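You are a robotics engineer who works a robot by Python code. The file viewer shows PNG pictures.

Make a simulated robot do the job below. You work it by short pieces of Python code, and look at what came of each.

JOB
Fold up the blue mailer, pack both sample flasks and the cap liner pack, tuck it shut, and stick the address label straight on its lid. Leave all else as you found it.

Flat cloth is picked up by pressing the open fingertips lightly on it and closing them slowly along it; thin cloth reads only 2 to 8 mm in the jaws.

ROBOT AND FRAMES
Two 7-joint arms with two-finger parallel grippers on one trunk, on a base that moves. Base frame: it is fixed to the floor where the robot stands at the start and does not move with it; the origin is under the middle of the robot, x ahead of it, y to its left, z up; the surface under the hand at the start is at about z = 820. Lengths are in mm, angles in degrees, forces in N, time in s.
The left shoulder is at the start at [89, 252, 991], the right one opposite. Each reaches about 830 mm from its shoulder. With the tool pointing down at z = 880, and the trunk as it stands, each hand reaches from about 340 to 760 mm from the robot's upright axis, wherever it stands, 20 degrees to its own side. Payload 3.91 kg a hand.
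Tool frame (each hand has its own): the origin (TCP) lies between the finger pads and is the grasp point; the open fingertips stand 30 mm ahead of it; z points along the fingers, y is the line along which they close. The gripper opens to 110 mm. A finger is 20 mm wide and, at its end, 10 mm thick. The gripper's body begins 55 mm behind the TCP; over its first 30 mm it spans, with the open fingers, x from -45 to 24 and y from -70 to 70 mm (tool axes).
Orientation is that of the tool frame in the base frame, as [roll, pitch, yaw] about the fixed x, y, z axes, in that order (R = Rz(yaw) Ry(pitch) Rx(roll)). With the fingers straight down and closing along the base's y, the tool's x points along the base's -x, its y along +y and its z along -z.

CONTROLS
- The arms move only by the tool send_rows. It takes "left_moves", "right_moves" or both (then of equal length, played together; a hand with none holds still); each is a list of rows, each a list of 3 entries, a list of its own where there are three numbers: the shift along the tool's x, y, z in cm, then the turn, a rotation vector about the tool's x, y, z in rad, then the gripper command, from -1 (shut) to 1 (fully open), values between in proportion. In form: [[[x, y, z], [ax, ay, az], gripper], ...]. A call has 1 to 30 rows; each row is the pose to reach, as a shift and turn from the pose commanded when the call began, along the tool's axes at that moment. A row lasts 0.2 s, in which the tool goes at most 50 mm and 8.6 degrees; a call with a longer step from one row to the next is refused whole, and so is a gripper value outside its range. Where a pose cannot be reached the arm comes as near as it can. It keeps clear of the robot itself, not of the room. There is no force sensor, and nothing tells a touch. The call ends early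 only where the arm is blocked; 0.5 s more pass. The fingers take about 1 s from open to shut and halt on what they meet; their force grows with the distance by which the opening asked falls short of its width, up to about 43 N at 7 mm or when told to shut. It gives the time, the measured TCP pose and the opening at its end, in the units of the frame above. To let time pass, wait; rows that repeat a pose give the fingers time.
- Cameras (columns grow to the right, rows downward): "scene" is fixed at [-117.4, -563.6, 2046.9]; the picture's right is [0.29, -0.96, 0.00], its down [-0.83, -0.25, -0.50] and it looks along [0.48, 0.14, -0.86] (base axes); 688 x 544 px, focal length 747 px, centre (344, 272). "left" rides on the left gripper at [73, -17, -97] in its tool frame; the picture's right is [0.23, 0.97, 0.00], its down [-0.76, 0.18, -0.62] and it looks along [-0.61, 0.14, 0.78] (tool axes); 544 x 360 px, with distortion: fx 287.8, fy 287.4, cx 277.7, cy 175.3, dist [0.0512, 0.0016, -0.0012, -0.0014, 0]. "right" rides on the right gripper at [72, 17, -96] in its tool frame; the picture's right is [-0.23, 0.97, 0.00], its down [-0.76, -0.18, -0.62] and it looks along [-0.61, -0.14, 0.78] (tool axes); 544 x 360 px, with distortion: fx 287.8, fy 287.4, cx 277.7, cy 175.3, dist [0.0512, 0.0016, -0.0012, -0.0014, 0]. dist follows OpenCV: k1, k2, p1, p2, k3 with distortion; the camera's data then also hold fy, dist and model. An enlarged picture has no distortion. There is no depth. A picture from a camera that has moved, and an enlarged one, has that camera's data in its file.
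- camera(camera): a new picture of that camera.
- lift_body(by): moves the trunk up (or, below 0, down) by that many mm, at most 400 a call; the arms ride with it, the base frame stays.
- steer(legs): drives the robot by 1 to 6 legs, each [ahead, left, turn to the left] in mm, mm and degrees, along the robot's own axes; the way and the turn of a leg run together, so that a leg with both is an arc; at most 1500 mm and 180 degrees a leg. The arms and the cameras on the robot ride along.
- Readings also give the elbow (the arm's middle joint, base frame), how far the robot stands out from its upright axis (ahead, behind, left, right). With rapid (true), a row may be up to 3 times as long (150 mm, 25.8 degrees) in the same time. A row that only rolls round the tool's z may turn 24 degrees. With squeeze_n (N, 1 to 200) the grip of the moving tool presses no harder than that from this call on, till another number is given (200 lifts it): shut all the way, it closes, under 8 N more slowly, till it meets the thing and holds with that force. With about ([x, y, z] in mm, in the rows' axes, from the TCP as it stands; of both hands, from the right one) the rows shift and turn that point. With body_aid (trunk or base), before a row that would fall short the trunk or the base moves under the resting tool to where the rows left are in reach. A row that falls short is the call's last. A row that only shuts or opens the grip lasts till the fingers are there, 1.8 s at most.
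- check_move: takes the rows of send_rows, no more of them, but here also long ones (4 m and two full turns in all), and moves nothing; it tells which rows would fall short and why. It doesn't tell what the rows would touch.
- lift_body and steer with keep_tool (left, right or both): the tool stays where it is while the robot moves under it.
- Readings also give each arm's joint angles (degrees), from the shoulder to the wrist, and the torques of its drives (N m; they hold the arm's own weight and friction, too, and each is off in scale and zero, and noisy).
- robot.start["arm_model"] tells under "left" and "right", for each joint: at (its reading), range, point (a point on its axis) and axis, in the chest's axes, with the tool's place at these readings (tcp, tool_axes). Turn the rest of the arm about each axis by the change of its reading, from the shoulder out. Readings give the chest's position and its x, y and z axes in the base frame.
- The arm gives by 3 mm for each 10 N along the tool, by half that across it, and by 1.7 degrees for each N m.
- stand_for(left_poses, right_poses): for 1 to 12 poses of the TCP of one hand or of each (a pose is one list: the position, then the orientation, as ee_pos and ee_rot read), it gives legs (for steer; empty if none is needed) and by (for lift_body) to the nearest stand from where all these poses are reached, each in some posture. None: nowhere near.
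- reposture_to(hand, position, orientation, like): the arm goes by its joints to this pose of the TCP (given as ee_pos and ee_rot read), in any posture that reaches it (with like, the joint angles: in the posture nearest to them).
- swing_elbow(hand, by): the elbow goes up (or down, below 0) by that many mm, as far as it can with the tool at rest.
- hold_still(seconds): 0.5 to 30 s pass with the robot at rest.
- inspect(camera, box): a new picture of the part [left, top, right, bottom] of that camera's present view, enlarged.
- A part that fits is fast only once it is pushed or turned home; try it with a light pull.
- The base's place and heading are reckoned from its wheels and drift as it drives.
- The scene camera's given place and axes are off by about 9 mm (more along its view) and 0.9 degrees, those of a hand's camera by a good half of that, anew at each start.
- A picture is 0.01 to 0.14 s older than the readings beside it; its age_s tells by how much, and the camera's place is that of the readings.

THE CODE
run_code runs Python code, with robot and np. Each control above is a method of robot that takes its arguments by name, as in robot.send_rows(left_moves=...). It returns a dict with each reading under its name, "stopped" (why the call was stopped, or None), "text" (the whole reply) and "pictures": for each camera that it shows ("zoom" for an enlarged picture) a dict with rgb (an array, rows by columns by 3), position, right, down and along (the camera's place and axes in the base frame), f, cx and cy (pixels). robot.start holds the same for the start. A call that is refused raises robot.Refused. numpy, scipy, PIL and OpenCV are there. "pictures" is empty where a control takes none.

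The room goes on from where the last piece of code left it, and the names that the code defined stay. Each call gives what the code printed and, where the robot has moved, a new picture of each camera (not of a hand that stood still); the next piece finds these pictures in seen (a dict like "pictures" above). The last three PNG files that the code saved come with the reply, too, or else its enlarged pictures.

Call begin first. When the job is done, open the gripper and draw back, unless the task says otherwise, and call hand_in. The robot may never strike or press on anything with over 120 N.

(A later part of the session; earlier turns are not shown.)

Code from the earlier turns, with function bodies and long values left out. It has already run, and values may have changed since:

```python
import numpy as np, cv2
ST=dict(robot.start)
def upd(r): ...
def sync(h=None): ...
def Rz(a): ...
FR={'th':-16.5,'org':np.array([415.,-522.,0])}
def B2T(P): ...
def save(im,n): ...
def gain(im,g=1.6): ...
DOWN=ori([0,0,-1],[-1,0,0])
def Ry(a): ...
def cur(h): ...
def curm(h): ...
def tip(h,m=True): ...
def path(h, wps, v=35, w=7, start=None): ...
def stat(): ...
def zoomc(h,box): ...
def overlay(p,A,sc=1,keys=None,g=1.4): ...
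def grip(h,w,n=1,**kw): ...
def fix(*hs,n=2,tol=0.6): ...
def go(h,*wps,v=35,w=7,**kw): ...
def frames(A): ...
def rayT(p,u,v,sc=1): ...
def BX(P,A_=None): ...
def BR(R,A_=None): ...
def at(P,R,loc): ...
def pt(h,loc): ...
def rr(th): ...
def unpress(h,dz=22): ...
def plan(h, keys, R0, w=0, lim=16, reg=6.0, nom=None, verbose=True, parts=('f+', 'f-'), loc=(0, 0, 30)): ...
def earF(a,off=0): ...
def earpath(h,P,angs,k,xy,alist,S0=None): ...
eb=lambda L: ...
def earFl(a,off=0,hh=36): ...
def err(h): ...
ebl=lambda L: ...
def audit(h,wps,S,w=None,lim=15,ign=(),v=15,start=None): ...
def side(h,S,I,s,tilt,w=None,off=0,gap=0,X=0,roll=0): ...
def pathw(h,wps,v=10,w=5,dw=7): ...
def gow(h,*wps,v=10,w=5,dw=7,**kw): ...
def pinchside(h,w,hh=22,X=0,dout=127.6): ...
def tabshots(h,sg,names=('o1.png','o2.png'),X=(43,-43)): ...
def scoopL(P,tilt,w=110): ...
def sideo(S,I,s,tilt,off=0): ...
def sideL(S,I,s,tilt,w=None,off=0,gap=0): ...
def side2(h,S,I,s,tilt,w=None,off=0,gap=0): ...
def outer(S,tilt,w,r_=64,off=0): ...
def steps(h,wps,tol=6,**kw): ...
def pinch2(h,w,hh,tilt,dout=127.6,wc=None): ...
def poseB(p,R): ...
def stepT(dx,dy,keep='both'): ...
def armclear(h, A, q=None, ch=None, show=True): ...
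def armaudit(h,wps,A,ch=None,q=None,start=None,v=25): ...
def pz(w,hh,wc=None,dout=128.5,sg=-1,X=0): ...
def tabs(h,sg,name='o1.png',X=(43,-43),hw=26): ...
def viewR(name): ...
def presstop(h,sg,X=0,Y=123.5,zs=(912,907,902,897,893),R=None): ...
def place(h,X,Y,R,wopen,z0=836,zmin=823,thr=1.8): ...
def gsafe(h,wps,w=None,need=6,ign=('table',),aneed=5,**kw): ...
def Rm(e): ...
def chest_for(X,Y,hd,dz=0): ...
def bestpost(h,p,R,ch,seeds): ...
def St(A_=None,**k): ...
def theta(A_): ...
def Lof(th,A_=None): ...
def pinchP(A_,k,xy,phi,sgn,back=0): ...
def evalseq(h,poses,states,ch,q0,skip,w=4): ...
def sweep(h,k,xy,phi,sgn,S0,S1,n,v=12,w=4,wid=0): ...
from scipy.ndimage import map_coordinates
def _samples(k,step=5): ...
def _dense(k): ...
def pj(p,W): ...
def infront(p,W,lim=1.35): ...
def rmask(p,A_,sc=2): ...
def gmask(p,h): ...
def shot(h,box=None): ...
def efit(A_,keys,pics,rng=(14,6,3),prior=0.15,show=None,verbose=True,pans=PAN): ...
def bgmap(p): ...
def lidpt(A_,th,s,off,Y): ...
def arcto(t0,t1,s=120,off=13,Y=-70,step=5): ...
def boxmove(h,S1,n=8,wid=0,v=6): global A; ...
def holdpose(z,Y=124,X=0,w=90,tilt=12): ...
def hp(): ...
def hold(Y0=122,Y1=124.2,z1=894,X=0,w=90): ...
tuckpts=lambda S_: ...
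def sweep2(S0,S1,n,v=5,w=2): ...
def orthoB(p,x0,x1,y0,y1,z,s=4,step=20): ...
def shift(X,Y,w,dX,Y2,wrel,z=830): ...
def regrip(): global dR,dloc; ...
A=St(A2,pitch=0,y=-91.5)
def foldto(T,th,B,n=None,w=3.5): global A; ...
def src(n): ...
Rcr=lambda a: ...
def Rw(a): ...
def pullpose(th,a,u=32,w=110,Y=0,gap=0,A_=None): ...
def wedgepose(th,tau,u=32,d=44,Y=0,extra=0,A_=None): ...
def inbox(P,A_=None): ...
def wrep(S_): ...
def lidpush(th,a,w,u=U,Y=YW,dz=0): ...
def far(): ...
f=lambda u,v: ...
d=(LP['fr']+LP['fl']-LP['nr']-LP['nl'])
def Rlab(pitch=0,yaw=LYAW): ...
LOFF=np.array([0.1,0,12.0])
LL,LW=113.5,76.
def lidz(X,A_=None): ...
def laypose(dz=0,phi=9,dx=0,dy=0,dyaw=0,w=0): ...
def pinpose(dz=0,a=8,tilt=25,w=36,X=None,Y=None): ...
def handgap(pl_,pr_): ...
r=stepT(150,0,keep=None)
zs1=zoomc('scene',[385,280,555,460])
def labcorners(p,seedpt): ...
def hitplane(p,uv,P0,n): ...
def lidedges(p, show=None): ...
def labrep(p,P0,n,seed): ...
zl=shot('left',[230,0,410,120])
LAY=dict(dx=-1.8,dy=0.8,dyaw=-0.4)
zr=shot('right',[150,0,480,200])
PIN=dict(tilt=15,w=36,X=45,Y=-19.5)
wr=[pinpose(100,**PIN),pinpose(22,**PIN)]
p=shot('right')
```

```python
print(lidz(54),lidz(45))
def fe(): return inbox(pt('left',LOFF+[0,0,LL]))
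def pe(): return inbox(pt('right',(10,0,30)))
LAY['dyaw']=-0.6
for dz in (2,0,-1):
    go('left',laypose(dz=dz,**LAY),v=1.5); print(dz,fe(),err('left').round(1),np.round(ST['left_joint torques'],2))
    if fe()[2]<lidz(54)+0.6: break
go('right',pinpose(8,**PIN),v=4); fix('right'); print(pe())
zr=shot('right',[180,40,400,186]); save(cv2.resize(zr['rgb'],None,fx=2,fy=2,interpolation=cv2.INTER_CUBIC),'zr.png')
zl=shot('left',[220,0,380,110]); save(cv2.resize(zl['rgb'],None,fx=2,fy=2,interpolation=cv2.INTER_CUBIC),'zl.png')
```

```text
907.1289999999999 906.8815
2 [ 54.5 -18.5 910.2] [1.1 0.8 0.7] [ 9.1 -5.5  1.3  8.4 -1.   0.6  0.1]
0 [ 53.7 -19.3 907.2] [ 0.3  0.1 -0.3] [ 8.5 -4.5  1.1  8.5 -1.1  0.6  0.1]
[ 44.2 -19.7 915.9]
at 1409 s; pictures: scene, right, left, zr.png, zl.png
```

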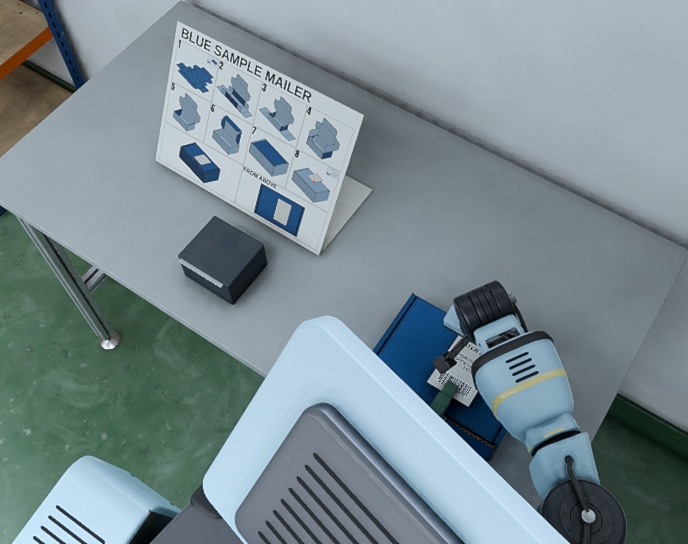

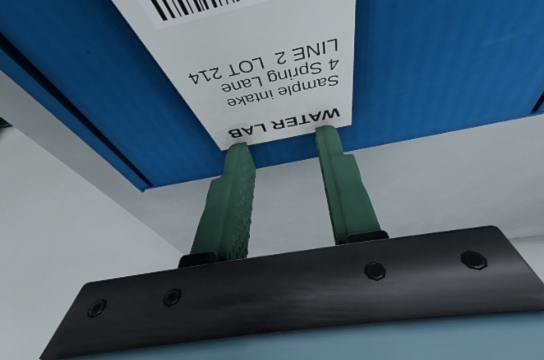

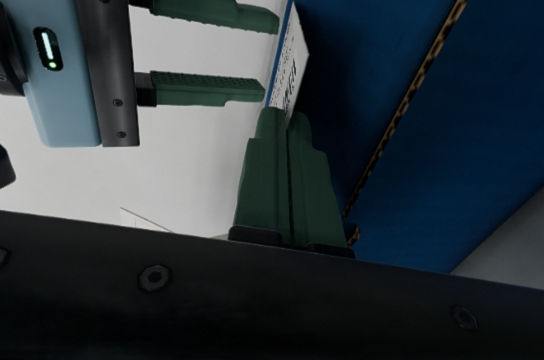

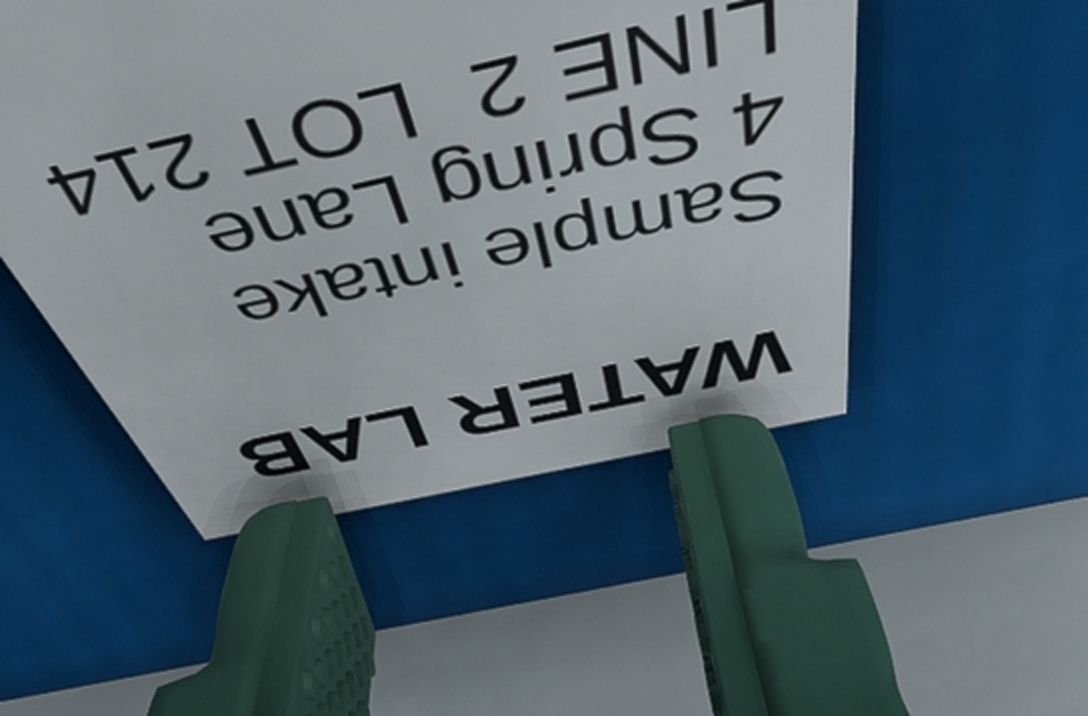

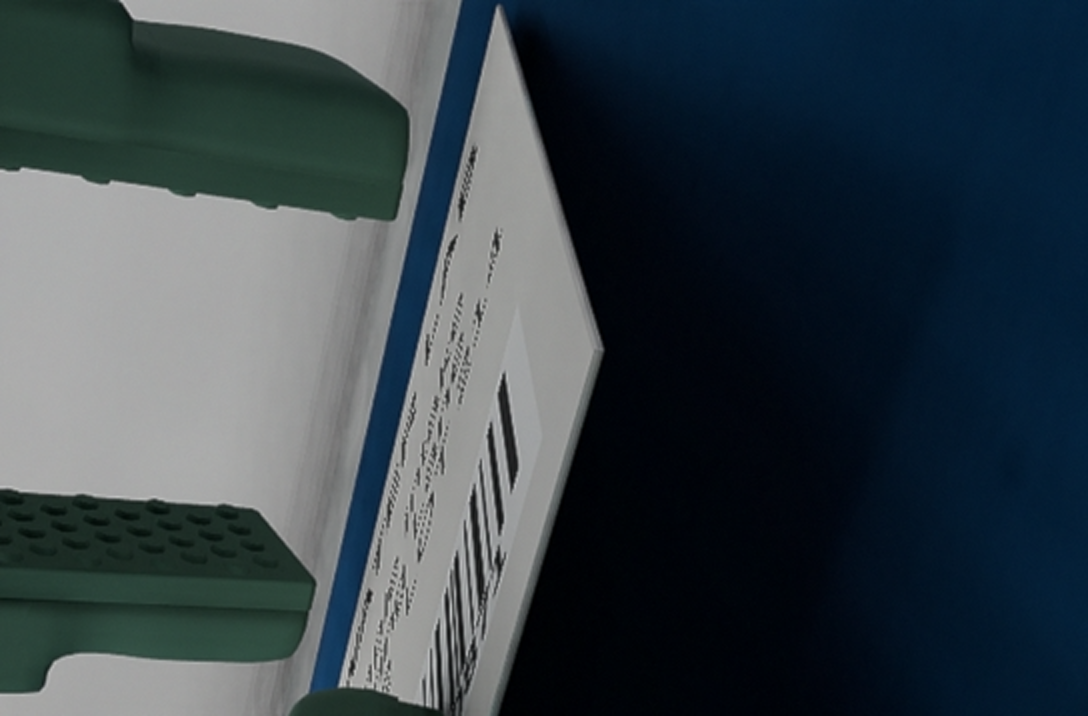

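```python
ex=Rz(A['yaw'])[:,0]
for uv in ((461,0),(386,346),(311,692)): print('back',inbox(hitplane(zl,f(*uv),BX([77.9,0,0]),ex)))
for uv in ((499,5),(419,346),(339,688)): print('label',inbox(hitplane(zl,f(*uv),BX([53.7,0,0]),ex)))
for uv in ((396,219),(316,582)): print('pin',inbox(hitplane(zl,f(*uv),BX([44.2,0,0]),ex)))
```

```text
back [ 77.9 -53.7 906. ]
back [ 77.9 -17.  905.8]
back [ 77.9  28.4 905.5]
label [ 53.7 -56.9 907.6]
label [ 53.7 -24.3 907.6]
label [ 53.7  16.1 907.6]
pin [ 44.2 -38.2 915. ]
pin [ 44.2  -0.3 915.1]
at 1409 s; pictures: none, as the robot has not moved
```

```python
go('left',laypose(dz=-1.8,**LAY),v=1); print(fe(),err('left').round(1),np.round(ST['left_joint torques'],2))
print(np.round(ST['right_joint torques'],1))
for dz in (3,0,-2,-3.5):
    go('right',pinpose(dz,**PIN),v=1.5); e=err('right'); print(dz,pe(),e.round(1),np.round(ST['right_joint torques'],1),fe())
    if e[2]>2.2: break
zr=shot('right',[180,40,400,186]); save(cv2.resize(zr['rgb'],None,fx=2,fy=2,interpolation=cv2.INTER_CUBIC),'zr.png')
zl=shot('left',[220,0,380,110]); save(cv2.resize(zl['rgb'],None,fx=2,fy=2,interpolation=cv2.INTER_CUBIC),'zl.png')
```

```text
[ 55.9 -20.4 905. ] [ 2.4 -0.7 -0.9] [ 8.  -4.7  1.3  8.4 -1.1  0.6  0.2]
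[21.8 -0.6  6.4  0.6 -0.2  0.2 -0. ]
3 [ 44.9 -19.  910.9] [-0.   0.5  0.6] [21.8 -1.   6.6  0.4 -0.3  0.2 -0. ] [ 55.7 -20.4 904.7]
0 [ 44.6 -18.  908.3] [-0.4  1.5  1. ] [20.6 -0.6  5.7  0.8 -0.   0.1  0.1] [ 55.7 -20.4 904.7]
-2 [ 44.7 -17.8 908.2] [-0.3  1.7  2.9] [17.9 -2.4  5.2  1.   0.2  0.5 -0. ] [ 55.7 -19.9 904.7]
at 1412 s; pictures: scene, right, zr.png, zl.png
```

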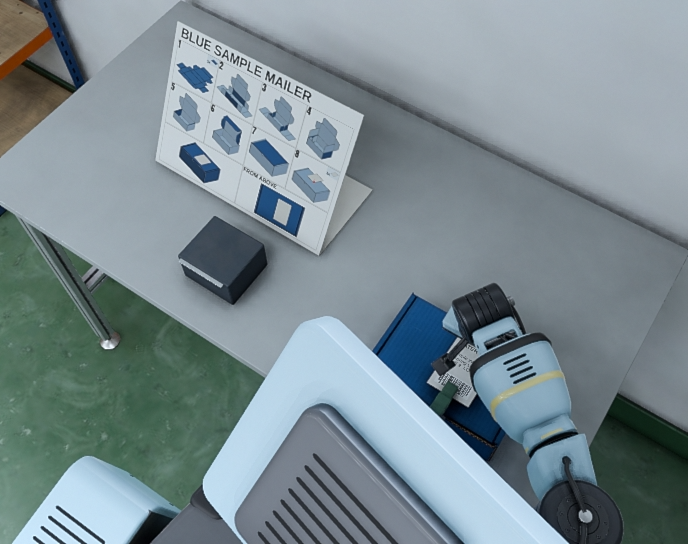

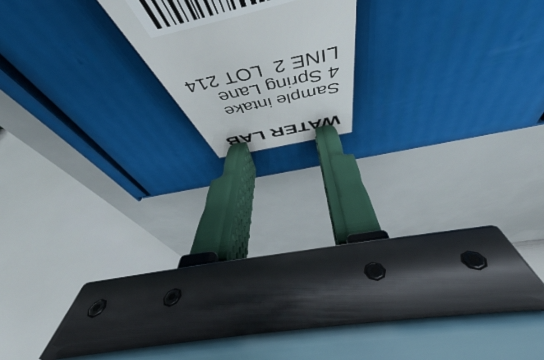

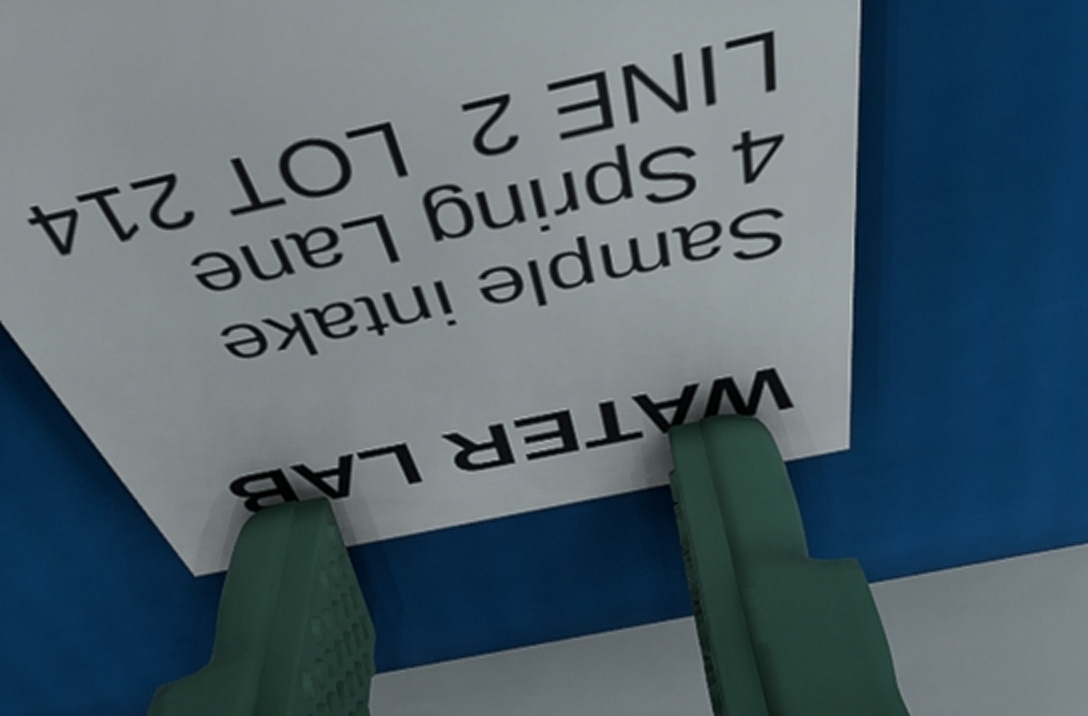

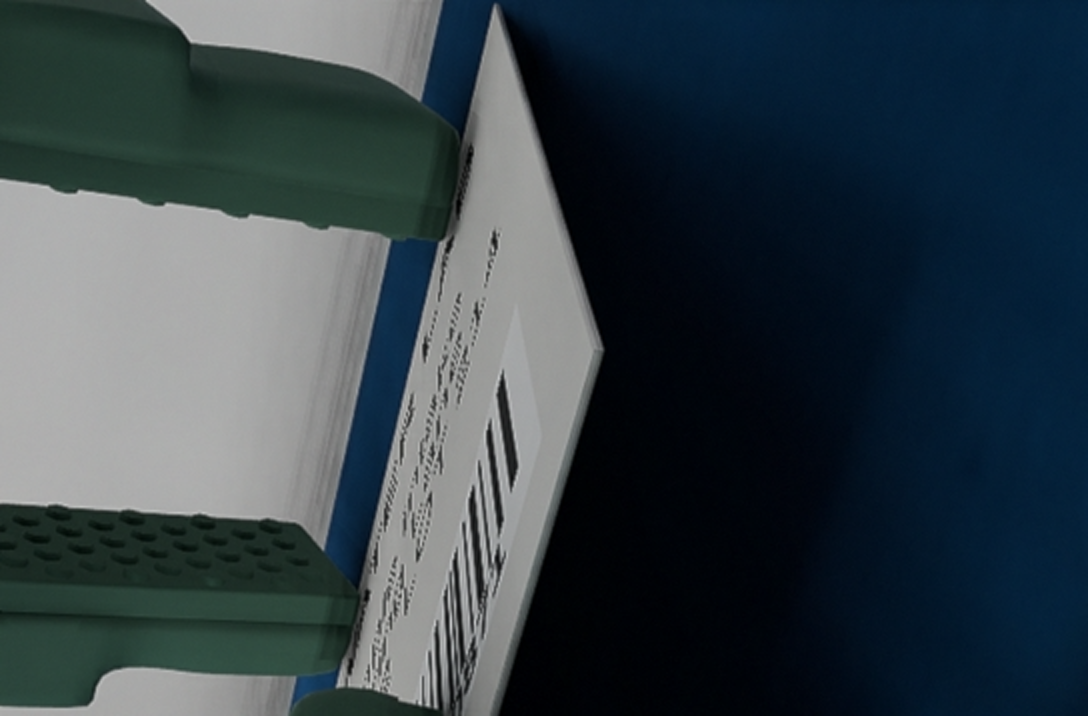

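```python
go('right',pinpose(-3,**PIN),v=1)
grip('left',6,n=3); print(ST['left_grip_width'],pe(),err('right').round(1))
p_,R_=cur('left')
go('left',(p_-R_[:,2]*10+[0,0,0.5],R_,6),v=2.5); print(pe(),err('right').round(1))
zr=shot('right',[130,0,420,190]); save(cv2.resize(zr['rgb'],None,fx=2,fy=2,interpolation=cv2.INTER_CUBIC),'zr0.png')
go('left',(p_-R_[:,2]*28+[0,0,1],R_,6),v=2.5); print(pe(),err('right').round(1))
zr=shot('right',[130,0,420,190]); save(cv2.resize(zr['rgb'],None,fx=2,fy=2,interpolation=cv2.INTER_CUBIC),'zr.png')
zl=shot('left',[220,0,460,160]); save(cv2.resize(zl['rgb'],None,fx=2,fy=2,interpolation=cv2.INTER_CUBIC),'zl.png')
```

```text
6.0 [ 43.9 -18.8 907.7] [-1.1  0.7  3.4]
[ 44.  -18.5 907.7] [-1.   1.   3.4]
[ 44.  -17.2 905.9] [-0.9  2.3  1.6]
at 1416 s; pictures: scene, left, zr0.png, zr.png, zl.png
```

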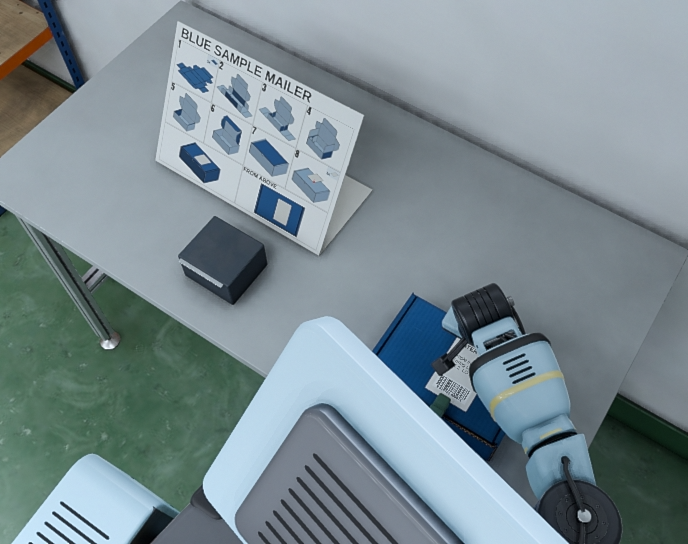

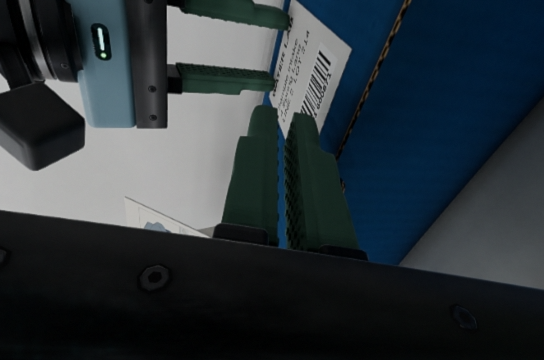

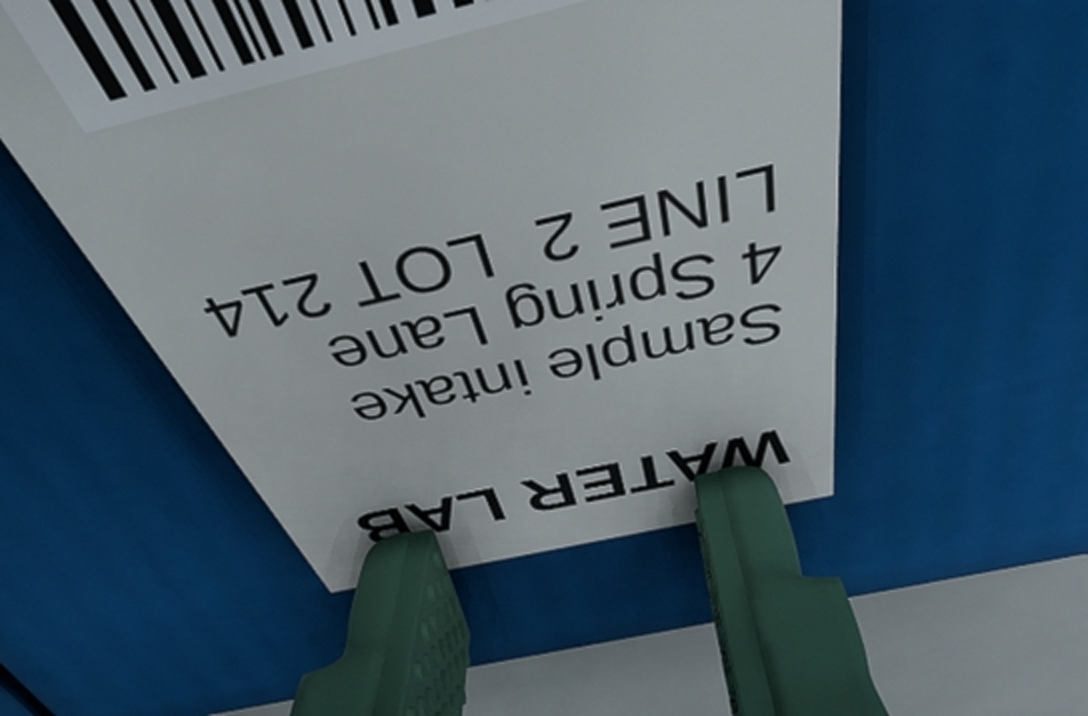

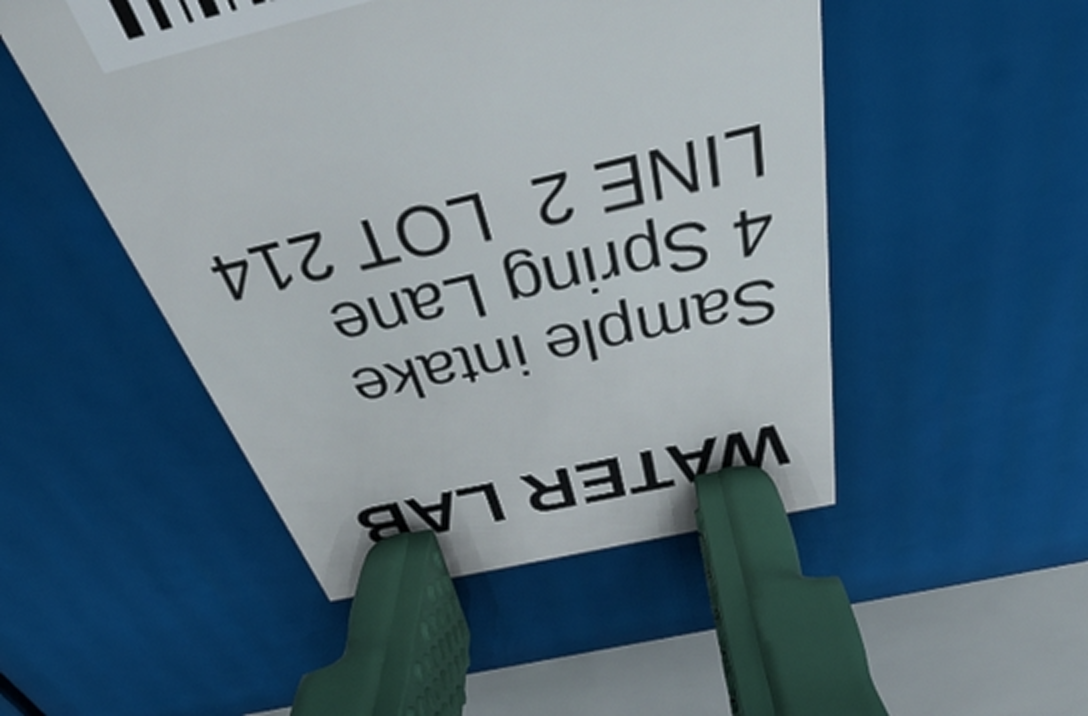

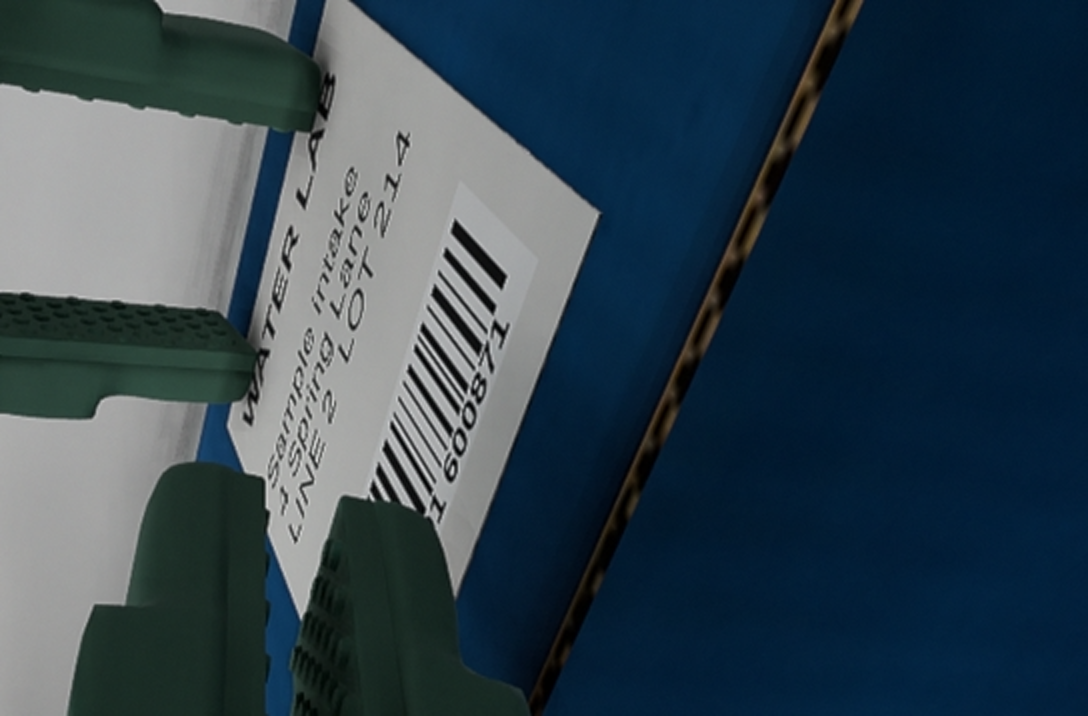

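```python
go('left',(p_-R_[:,2]*60+[0,0,10],R_,6),(p_-R_[:,2]*115+[0,20,15],R_,6),v=10)
go('right',pinpose(6,**PIN),v=2); go('right',pinpose(50,**PIN),v=10)
wr=[(np.array([-25,-120,1070.]),BR(Ry(4)@DOWN),100)]
print([handgap((*cur('left'),6),(B2T(a_),Rz(FR['th']).T@b_,100)) for a_,b_,g_ in path('right',wr,25,8)])
go('right',*wr,v=15); stat()
zr=shot('right',[150,0,480,200]); save(cv2.resize(zr['rgb'],None,fx=2,fy=2,interpolation=cv2.INTER_CUBIC),'zr.png')
A['L']=Lof(-2.2)
def lidn(): return frames(A)['L'][:3,2]
labrep(zr,BX([0,0,lidz(0)+0.4]),lidn(),BX([-20,-50,lidz(-20)]))
```

```text
[{}, {}, {}, {}, {}]
left tcp [-178.7  -86.   958.4] tip [-149.1  -87.1  953.6] err [0.5 0.4 0.1] aerr [-0.3  0.2  0.1] w 5.9 q [ 17.8   3.2 -48.  131.7 -55.6 -62.1 131.5]
right tcp [ -25.3 -119.8 1068. ] tip [ -27.4 -119.7 1038.1] err [-0.3  0.2 -2. ] aerr [ 0.1 -0.   0.1] w 100.1 q [ 118.3   -1.5  -80.3   54.1   91.9 -102.7   56.9]
nr [-59.4 -56.7 902.9] nl [-59.1  19.6 902.9] fr [ 54.  -56.8 907.3] fl [ 54.3  19.2 907.3]
far mid [ 54.2 -18.8 907.3] centre [ -2.6 -18.7 905.1] size 113.5 76.2 yaw long -0.13 short -0.23
{'left': (np.float64(115.1), np.float64(-0.33), 26), 'right': (np.float64(-114.0), np.float64(0.25), 27), 'back': (np.float64(78.2), np.float64(0.01), 34)}
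at 1424 s; pictures: scene, right, left, zr.png
```

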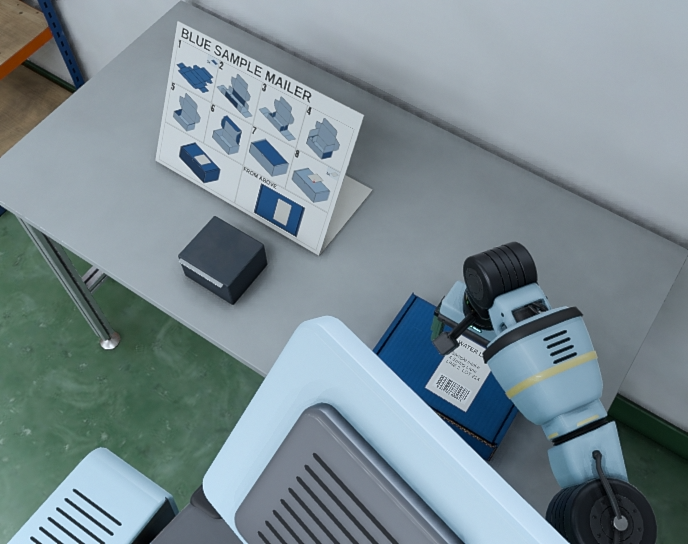

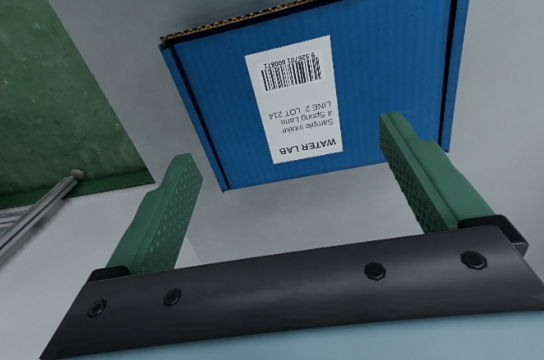

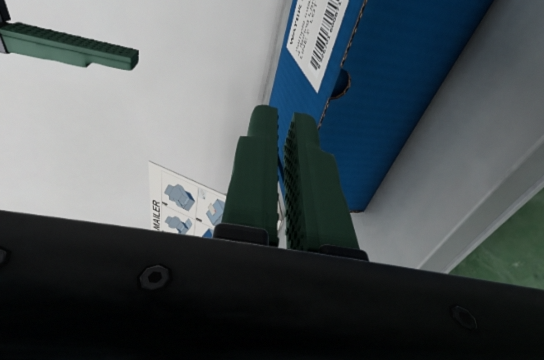

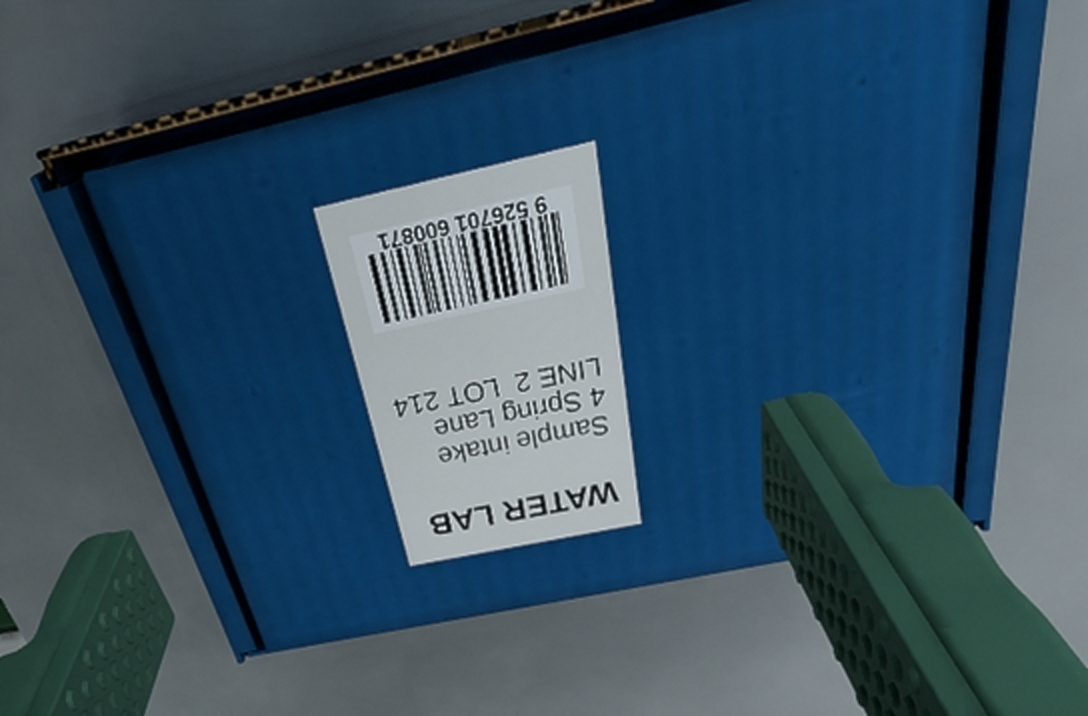

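```python
def presspose(X,Y,dz,w,tilt=3):
    R=BR(Ry(-tilt)@DOWN); return (at(BX([X,Y,lidz(X)+dz]),R,(0,0,30)),R,w)
def presslab(X,Y,w,depth=5.0,tilt=3):
    go('right',presspose(X,Y,7,w,tilt),v=10); fix('right',n=1); t0=np.array(ST['right_joint torques'])
    go('right',presspose(X,Y,0,w,tilt),presspose(X,Y,-depth,w,tilt),v=2); r=robot.hold_still(seconds=1); upd(r)
    print((X,Y,w),inbox(tip('right')),err('right').round(1),(np.array(ST['right_joint torques'])-t0).round(1)[:4])
    go('right',presspose(X,Y,7,w,tilt),v=3)
print(handgap((*cur('left'),6),presspose(-45,-19,0,44)))
grip('right',0,n=2)
gsafe('right',[presspose(-2,-19,40,0)],w=0,v=15)
presslab(-2,-19,0)
zr=shot('right'); zl=shot('left',[220,0,460,160]); save(cv2.resize(zl['rgb'],None,fx=2,fy=2,interpolation=cv2.INTER_CUBIC),'zl.png')
```

```text
{('f+', 'cam'): 59, ('f-', 'cam'): 43}
{} ({}, 'e0', 'm18', array([115.,  -2., -95.,  55.,  92., -86.,  57.]), array([-210., -347., 1177.]))
(-2, -19, 0) [ -1.9 -18.2 903.2] [0.1 0.8 3.5] [-3.5 -0.1 -1.7  0.3]
at 1433 s; pictures: scene, right, zl.png
```

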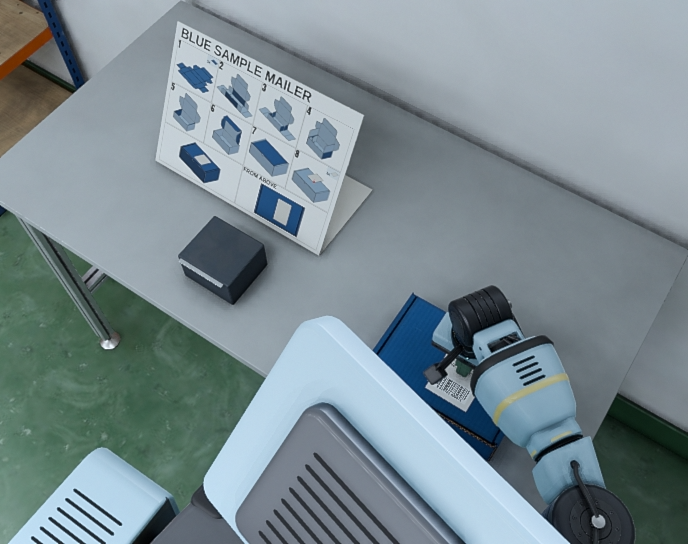

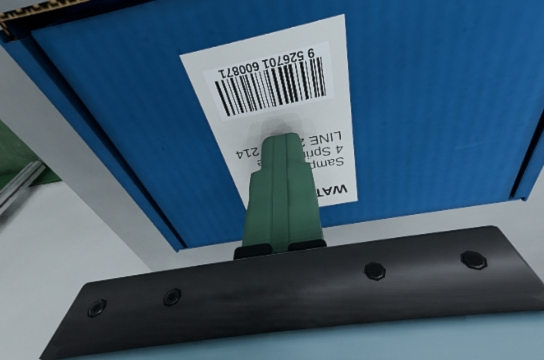

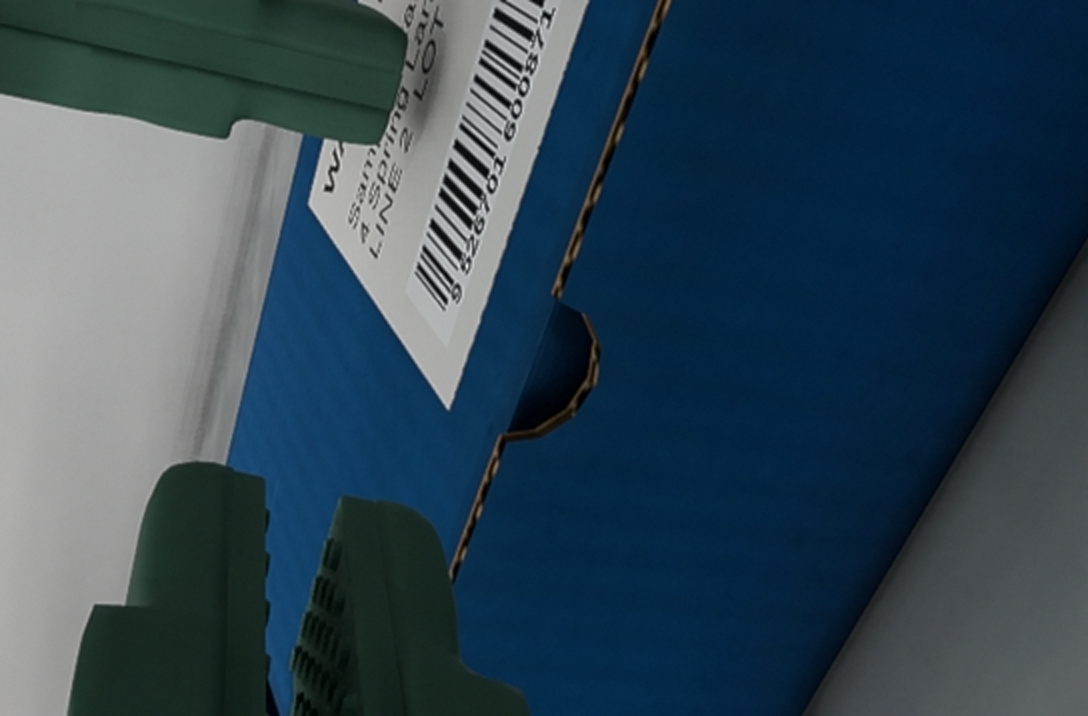

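```python
go('left',(cur('left')[0]+[-30,20,0],cur('left')[1],6),v=10)
presslab(-44,-19,0,6.5); presslab(-2,-19,0,7); presslab(39,-19,0,6.5)
go('right',presspose(39,-19,12,0),v=5); grip('right',46,n=2)
for X in (40,12,-16,-45): presslab(X,-19,46,6.5)
go('right',presspose(-45,-19,50,46),v=10)
go('right',(np.array([-30,-120,1070.]),BR(Ry(4)@DOWN),100),v=15)
zr=shot('right',[150,0,480,200]); save(cv2.resize(zr['rgb'],None,fx=2,fy=2,interpolation=cv2.INTER_CUBIC),'zr.png')
labrep(zr,BX([0,0,lidz(0)+0.4]),lidn(),BX([-20,-50,lidz(-20)]))
```

```text
(-44, -19, 0) [-43.8 -19.9 902.8] [ 0.1 -0.9  6.2] [-8.9 -1.2 -4.5  0.7]
(-2, -19, 0) [ -4.7 -20.2 903.7] [-2.7 -1.3  6. ] [-6.1  0.6 -2.8 -0.9]
(39, -19, 0) [ 39.2 -20.2 906.3] [ 0.2 -0.8  6.5] [-5.3 -1.3 -1.   0.2]
(40, -19, 46) [ 39.8 -17.4 904.9] [-0.2  1.5  5.1] [-4.3  0.7 -1.8  0.2]
(12, -19, 46) [ 12.5 -17.3 904.7] [0.4 1.7 6. ] [-8.7  0.3 -3.2  0.2]
(-16, -19, 46) [-13.7 -15.7 904.5] [2.3 3.2 6.8] [-6.7 -0.4 -3.7  0.2]
(-45, -19, 46) [-45.2 -19.5 902.1] [-0.3 -0.5  5.5] [-5.7 -0.1 -4.1  0.3]
nr [-57.6 -56.8 903. ] nl [-57.4  19.4 903. ] fr [ 55.8 -56.8 907.4] fl [ 56.   19.2 907.4]
far mid [ 55.9 -18.8 907.4] centre [ -0.8 -18.8 905.2] size 113.5 76.1 yaw long -0.05 short -0.15
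{'left': (np.float64(114.9), np.float64(-0.21), 25), 'right': (np.float64(-114.1), np.float64(0.35), 27), 'back': (np.float64(80.0), np.float64(0.09), 35)}
at 1479 s; pictures: scene, right, left, zr.png
```

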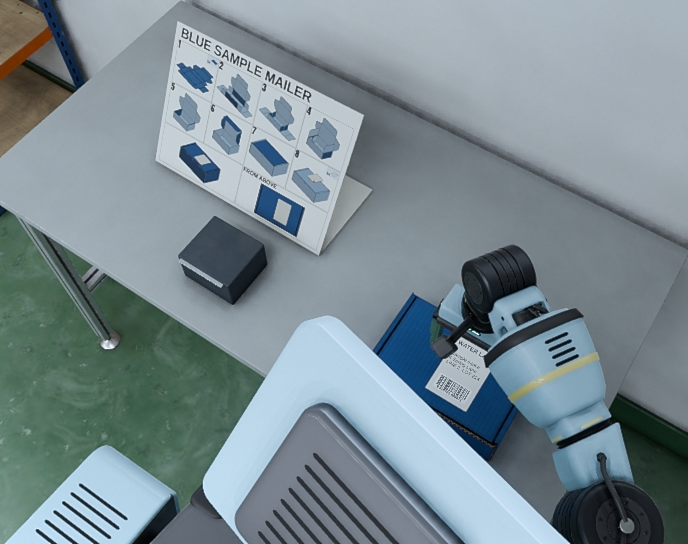

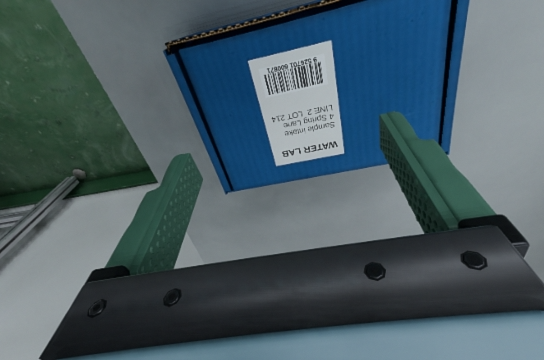

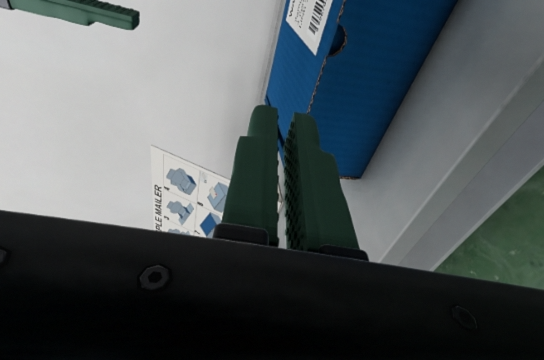

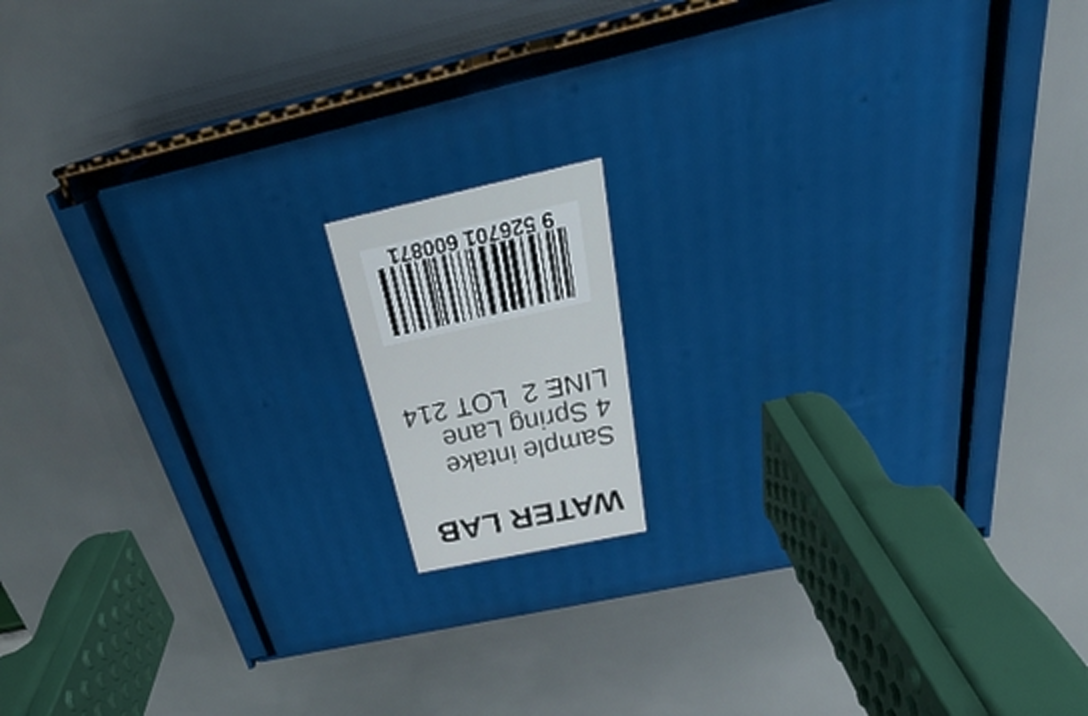

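```python
grip('right',34,n=2)
go('right',presspose(0,24,40,34),v=15); go('right',presspose(0,24,7,34),v=8); fix('right',n=1)
go('right',presspose(0,24,0,34),presspose(0,24,-3.5,34),v=2); print(inbox(tip('right')),err('right').round(1),ST['right_grip_width'])
za_=shot('right',[150,20,450,220])
grip('right',38,n=3); print(inbox(tip('right')),err('right').round(1),ST['right_grip_width'])
zb_=shot('right',[150,20,450,220])
go('right',presspose(0,24,8,38),v=3); go('right',presspose(0,24,50,38),v=10)
go('right',(np.array([-30,-120,1070.]),BR(Ry(4)@DOWN),100),v=15)
zr=shot('right',[150,0,480,200]); save(cv2.resize(zr['rgb'],None,fx=2,fy=2,interpolation=cv2.INTER_CUBIC),'zr.png')
labrep(zr,BX([0,0,lidz(0)+0.4]),lidn(),BX([-20,-50,lidz(-20)]))
save(np.vstack([za_['rgb'],zb_['rgb']]),'zz.png')
```

```text
[ -1.5  23.  903.7] [-1.5 -0.9  2.4] 33.7
[ -1.7  23.5 903.6] [-1.7 -0.4  2.3] 37.9
nr [-59.6 -58.3 902.9] nl [-59.3  18.  902.9] fr [ 53.8 -58.4 907.3] fl [ 54.   17.5 907.3]
far mid [ 53.9 -20.4 907.3] centre [ -2.8 -20.3 905.1] size 113.4 76.1 yaw long -0.15 short -0.19
{'left': (np.float64(113.3), np.float64(-0.33), 25), 'right': (np.float64(-115.7), np.float64(0.24), 27), 'back': (np.float64(77.9), np.float64(0.07), 34)}
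at 1491 s; pictures: scene, zr.png, zz.png
```

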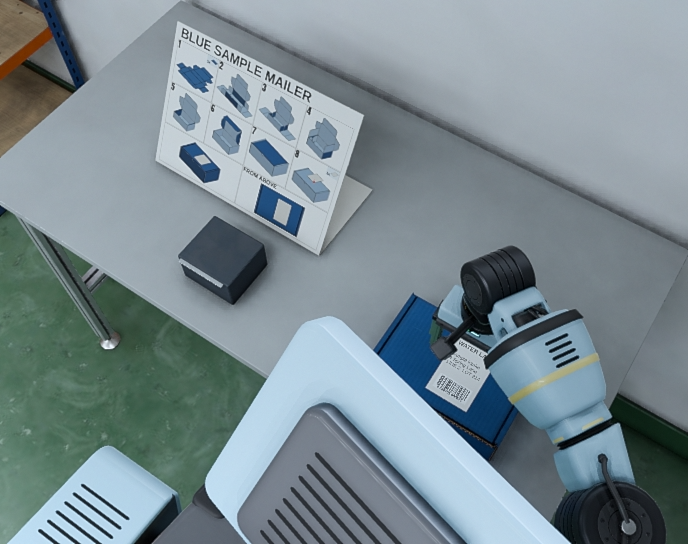

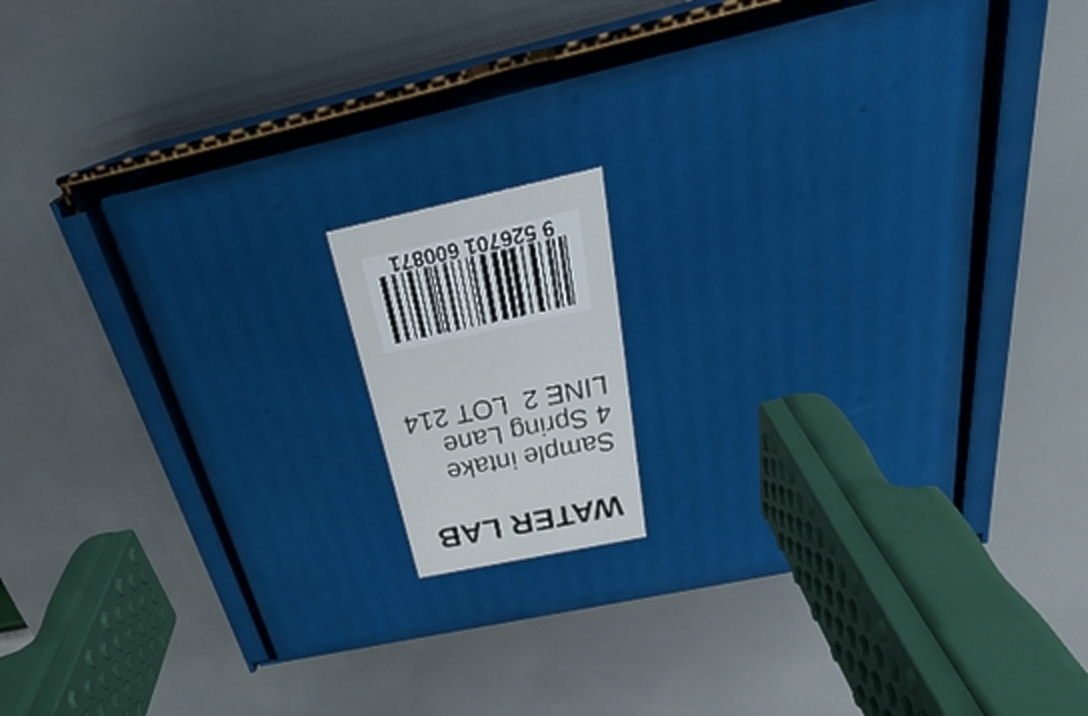

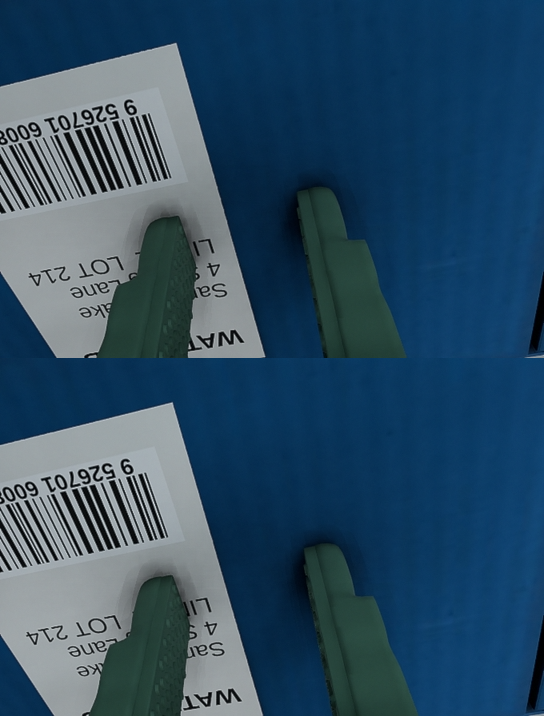

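```python
go('right',(np.array([-100,-260,1090.]),Rz(25)@Ry(-10)@DOWN,110),v=25)
go('left',(cur('left')[0]+[-10,60,20],cur('left')[1],110),v=15); grip('left',110,n=2)
r=stepT(-170,0,keep=None); r=robot.hold_still(seconds=8); upd(r); stat()
s0=robot.start['pictures']['scene']['rgb']; s1=robot.camera(camera='scene')['pictures']['scene']['rgb']
save(np.hstack([s0,s1]),'cmp.png')
d=np.abs(cv2.GaussianBlur(s0,(3,3),0).astype(int)-cv2.GaussianBlur(s1,(3,3),0)).max(2); save(np.clip(d*4,0,255).astype(np.uint8),'diff.png')
zs1=zoomc('scene',[350,280,555,470]); save(cv2.resize(zs1['rgb'],None,fx=1.6,fy=1.6,interpolation=cv2.INTER_CUBIC),'zs.png')
```

```text
left hand would fall short: row 4, 5 (row 4: joint 4 at its end (1 is at the shoulder); short by 11.0 mm and 0.0 degrees; the last pose is in reach with the trunk moved by 50.0 mm; with body_aid the robot looks for a place from which the rows are in reach)
Traceback (most recent call last):
  File "code276", line 3, in <module>
    go('left',(cur('left')[0]+[-10,60,20],cur('left')[1],110),v=15); grip('left',110,n=2)
    ~~^^^^^^^^^^^^^^^^^^^^^^^^^^^^^^^^^^^^^^^^^^^^^^^^^^^^^^^^^^^^^
  File "code21", line 12, in go
    return safe(**{'L' if h=='left' else 'R':path(h,wps,v,w)},**kw)
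  File "code21", line 9, in safe
    if 'short' in t and not force: print(t); raise RuntimeError('not reachable, not moved')
                                             ^^^^^^^^^^^^^^^^^^^^^^^^^^^^^^^^^^^^^^^^^^^^^^
RuntimeError: not reachable, not moved
at 1493 s; pictures: scene, right
```

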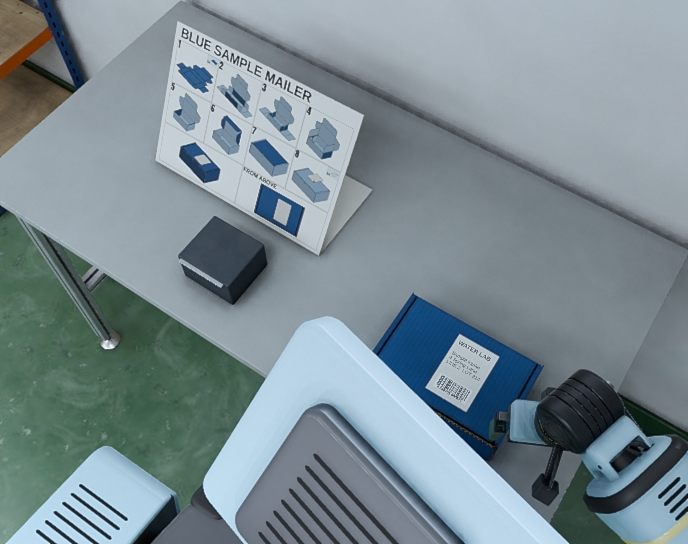

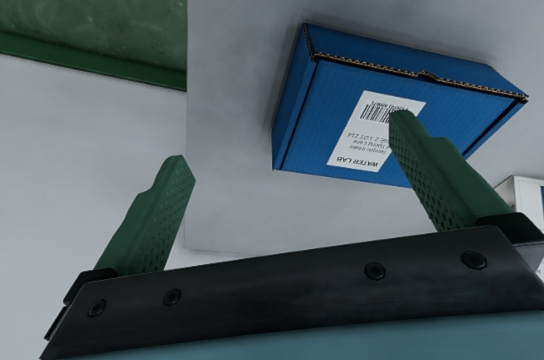

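```python
zc1=shot('right',[270,10,370,90]); save(gain(cv2.resize(zc1['rgb'],None,fx=1.6,fy=1.6,interpolation=cv2.INTER_CUBIC),1.5),'zc.png')
r=stepT(-170,0,keep=None); r=robot.hold_still(seconds=1); upd(r); sync(); grip('left',110,n=2)
r=robot.hold_still(seconds=10); upd(r); stat()
s0=robot.start['pictures']['scene']['rgb']; s1=robot.camera(camera='scene')['pictures']['scene']['rgb']
save(np.hstack([s0,s1]),'cmp.png')
zs1=zoomc('scene',[350,280,555,470]); save(cv2.resize(zs1['rgb'],None,fx=1.6,fy=1.6,interpolation=cv2.INTER_CUBIC),'zs.png')
```

```text
step -170 0 t 2.0 None axis [-768.9 -120.3] -18.2 []
left tcp [-381.3  -62.3  958. ] tip [-351.7  -63.6  953.2] err [0. 0. 0.] aerr [0. 0. 0.] w 110.0 q [ 12.9   7.1 -49.2 137.3 -58.  -62.  132.1]
right tcp [-278.  -255.6 1092.1] tip [-273.2 -253.5 1062.6] err [0. 0. 0.] aerr [0. 0. 0.] w 109.4 q [118.2  33.5 -76.8 105.4  90.6 -97.2  45.8]
at 1507 s; pictures: scene, right, left, zc.png, cmp.png, zs.png
```

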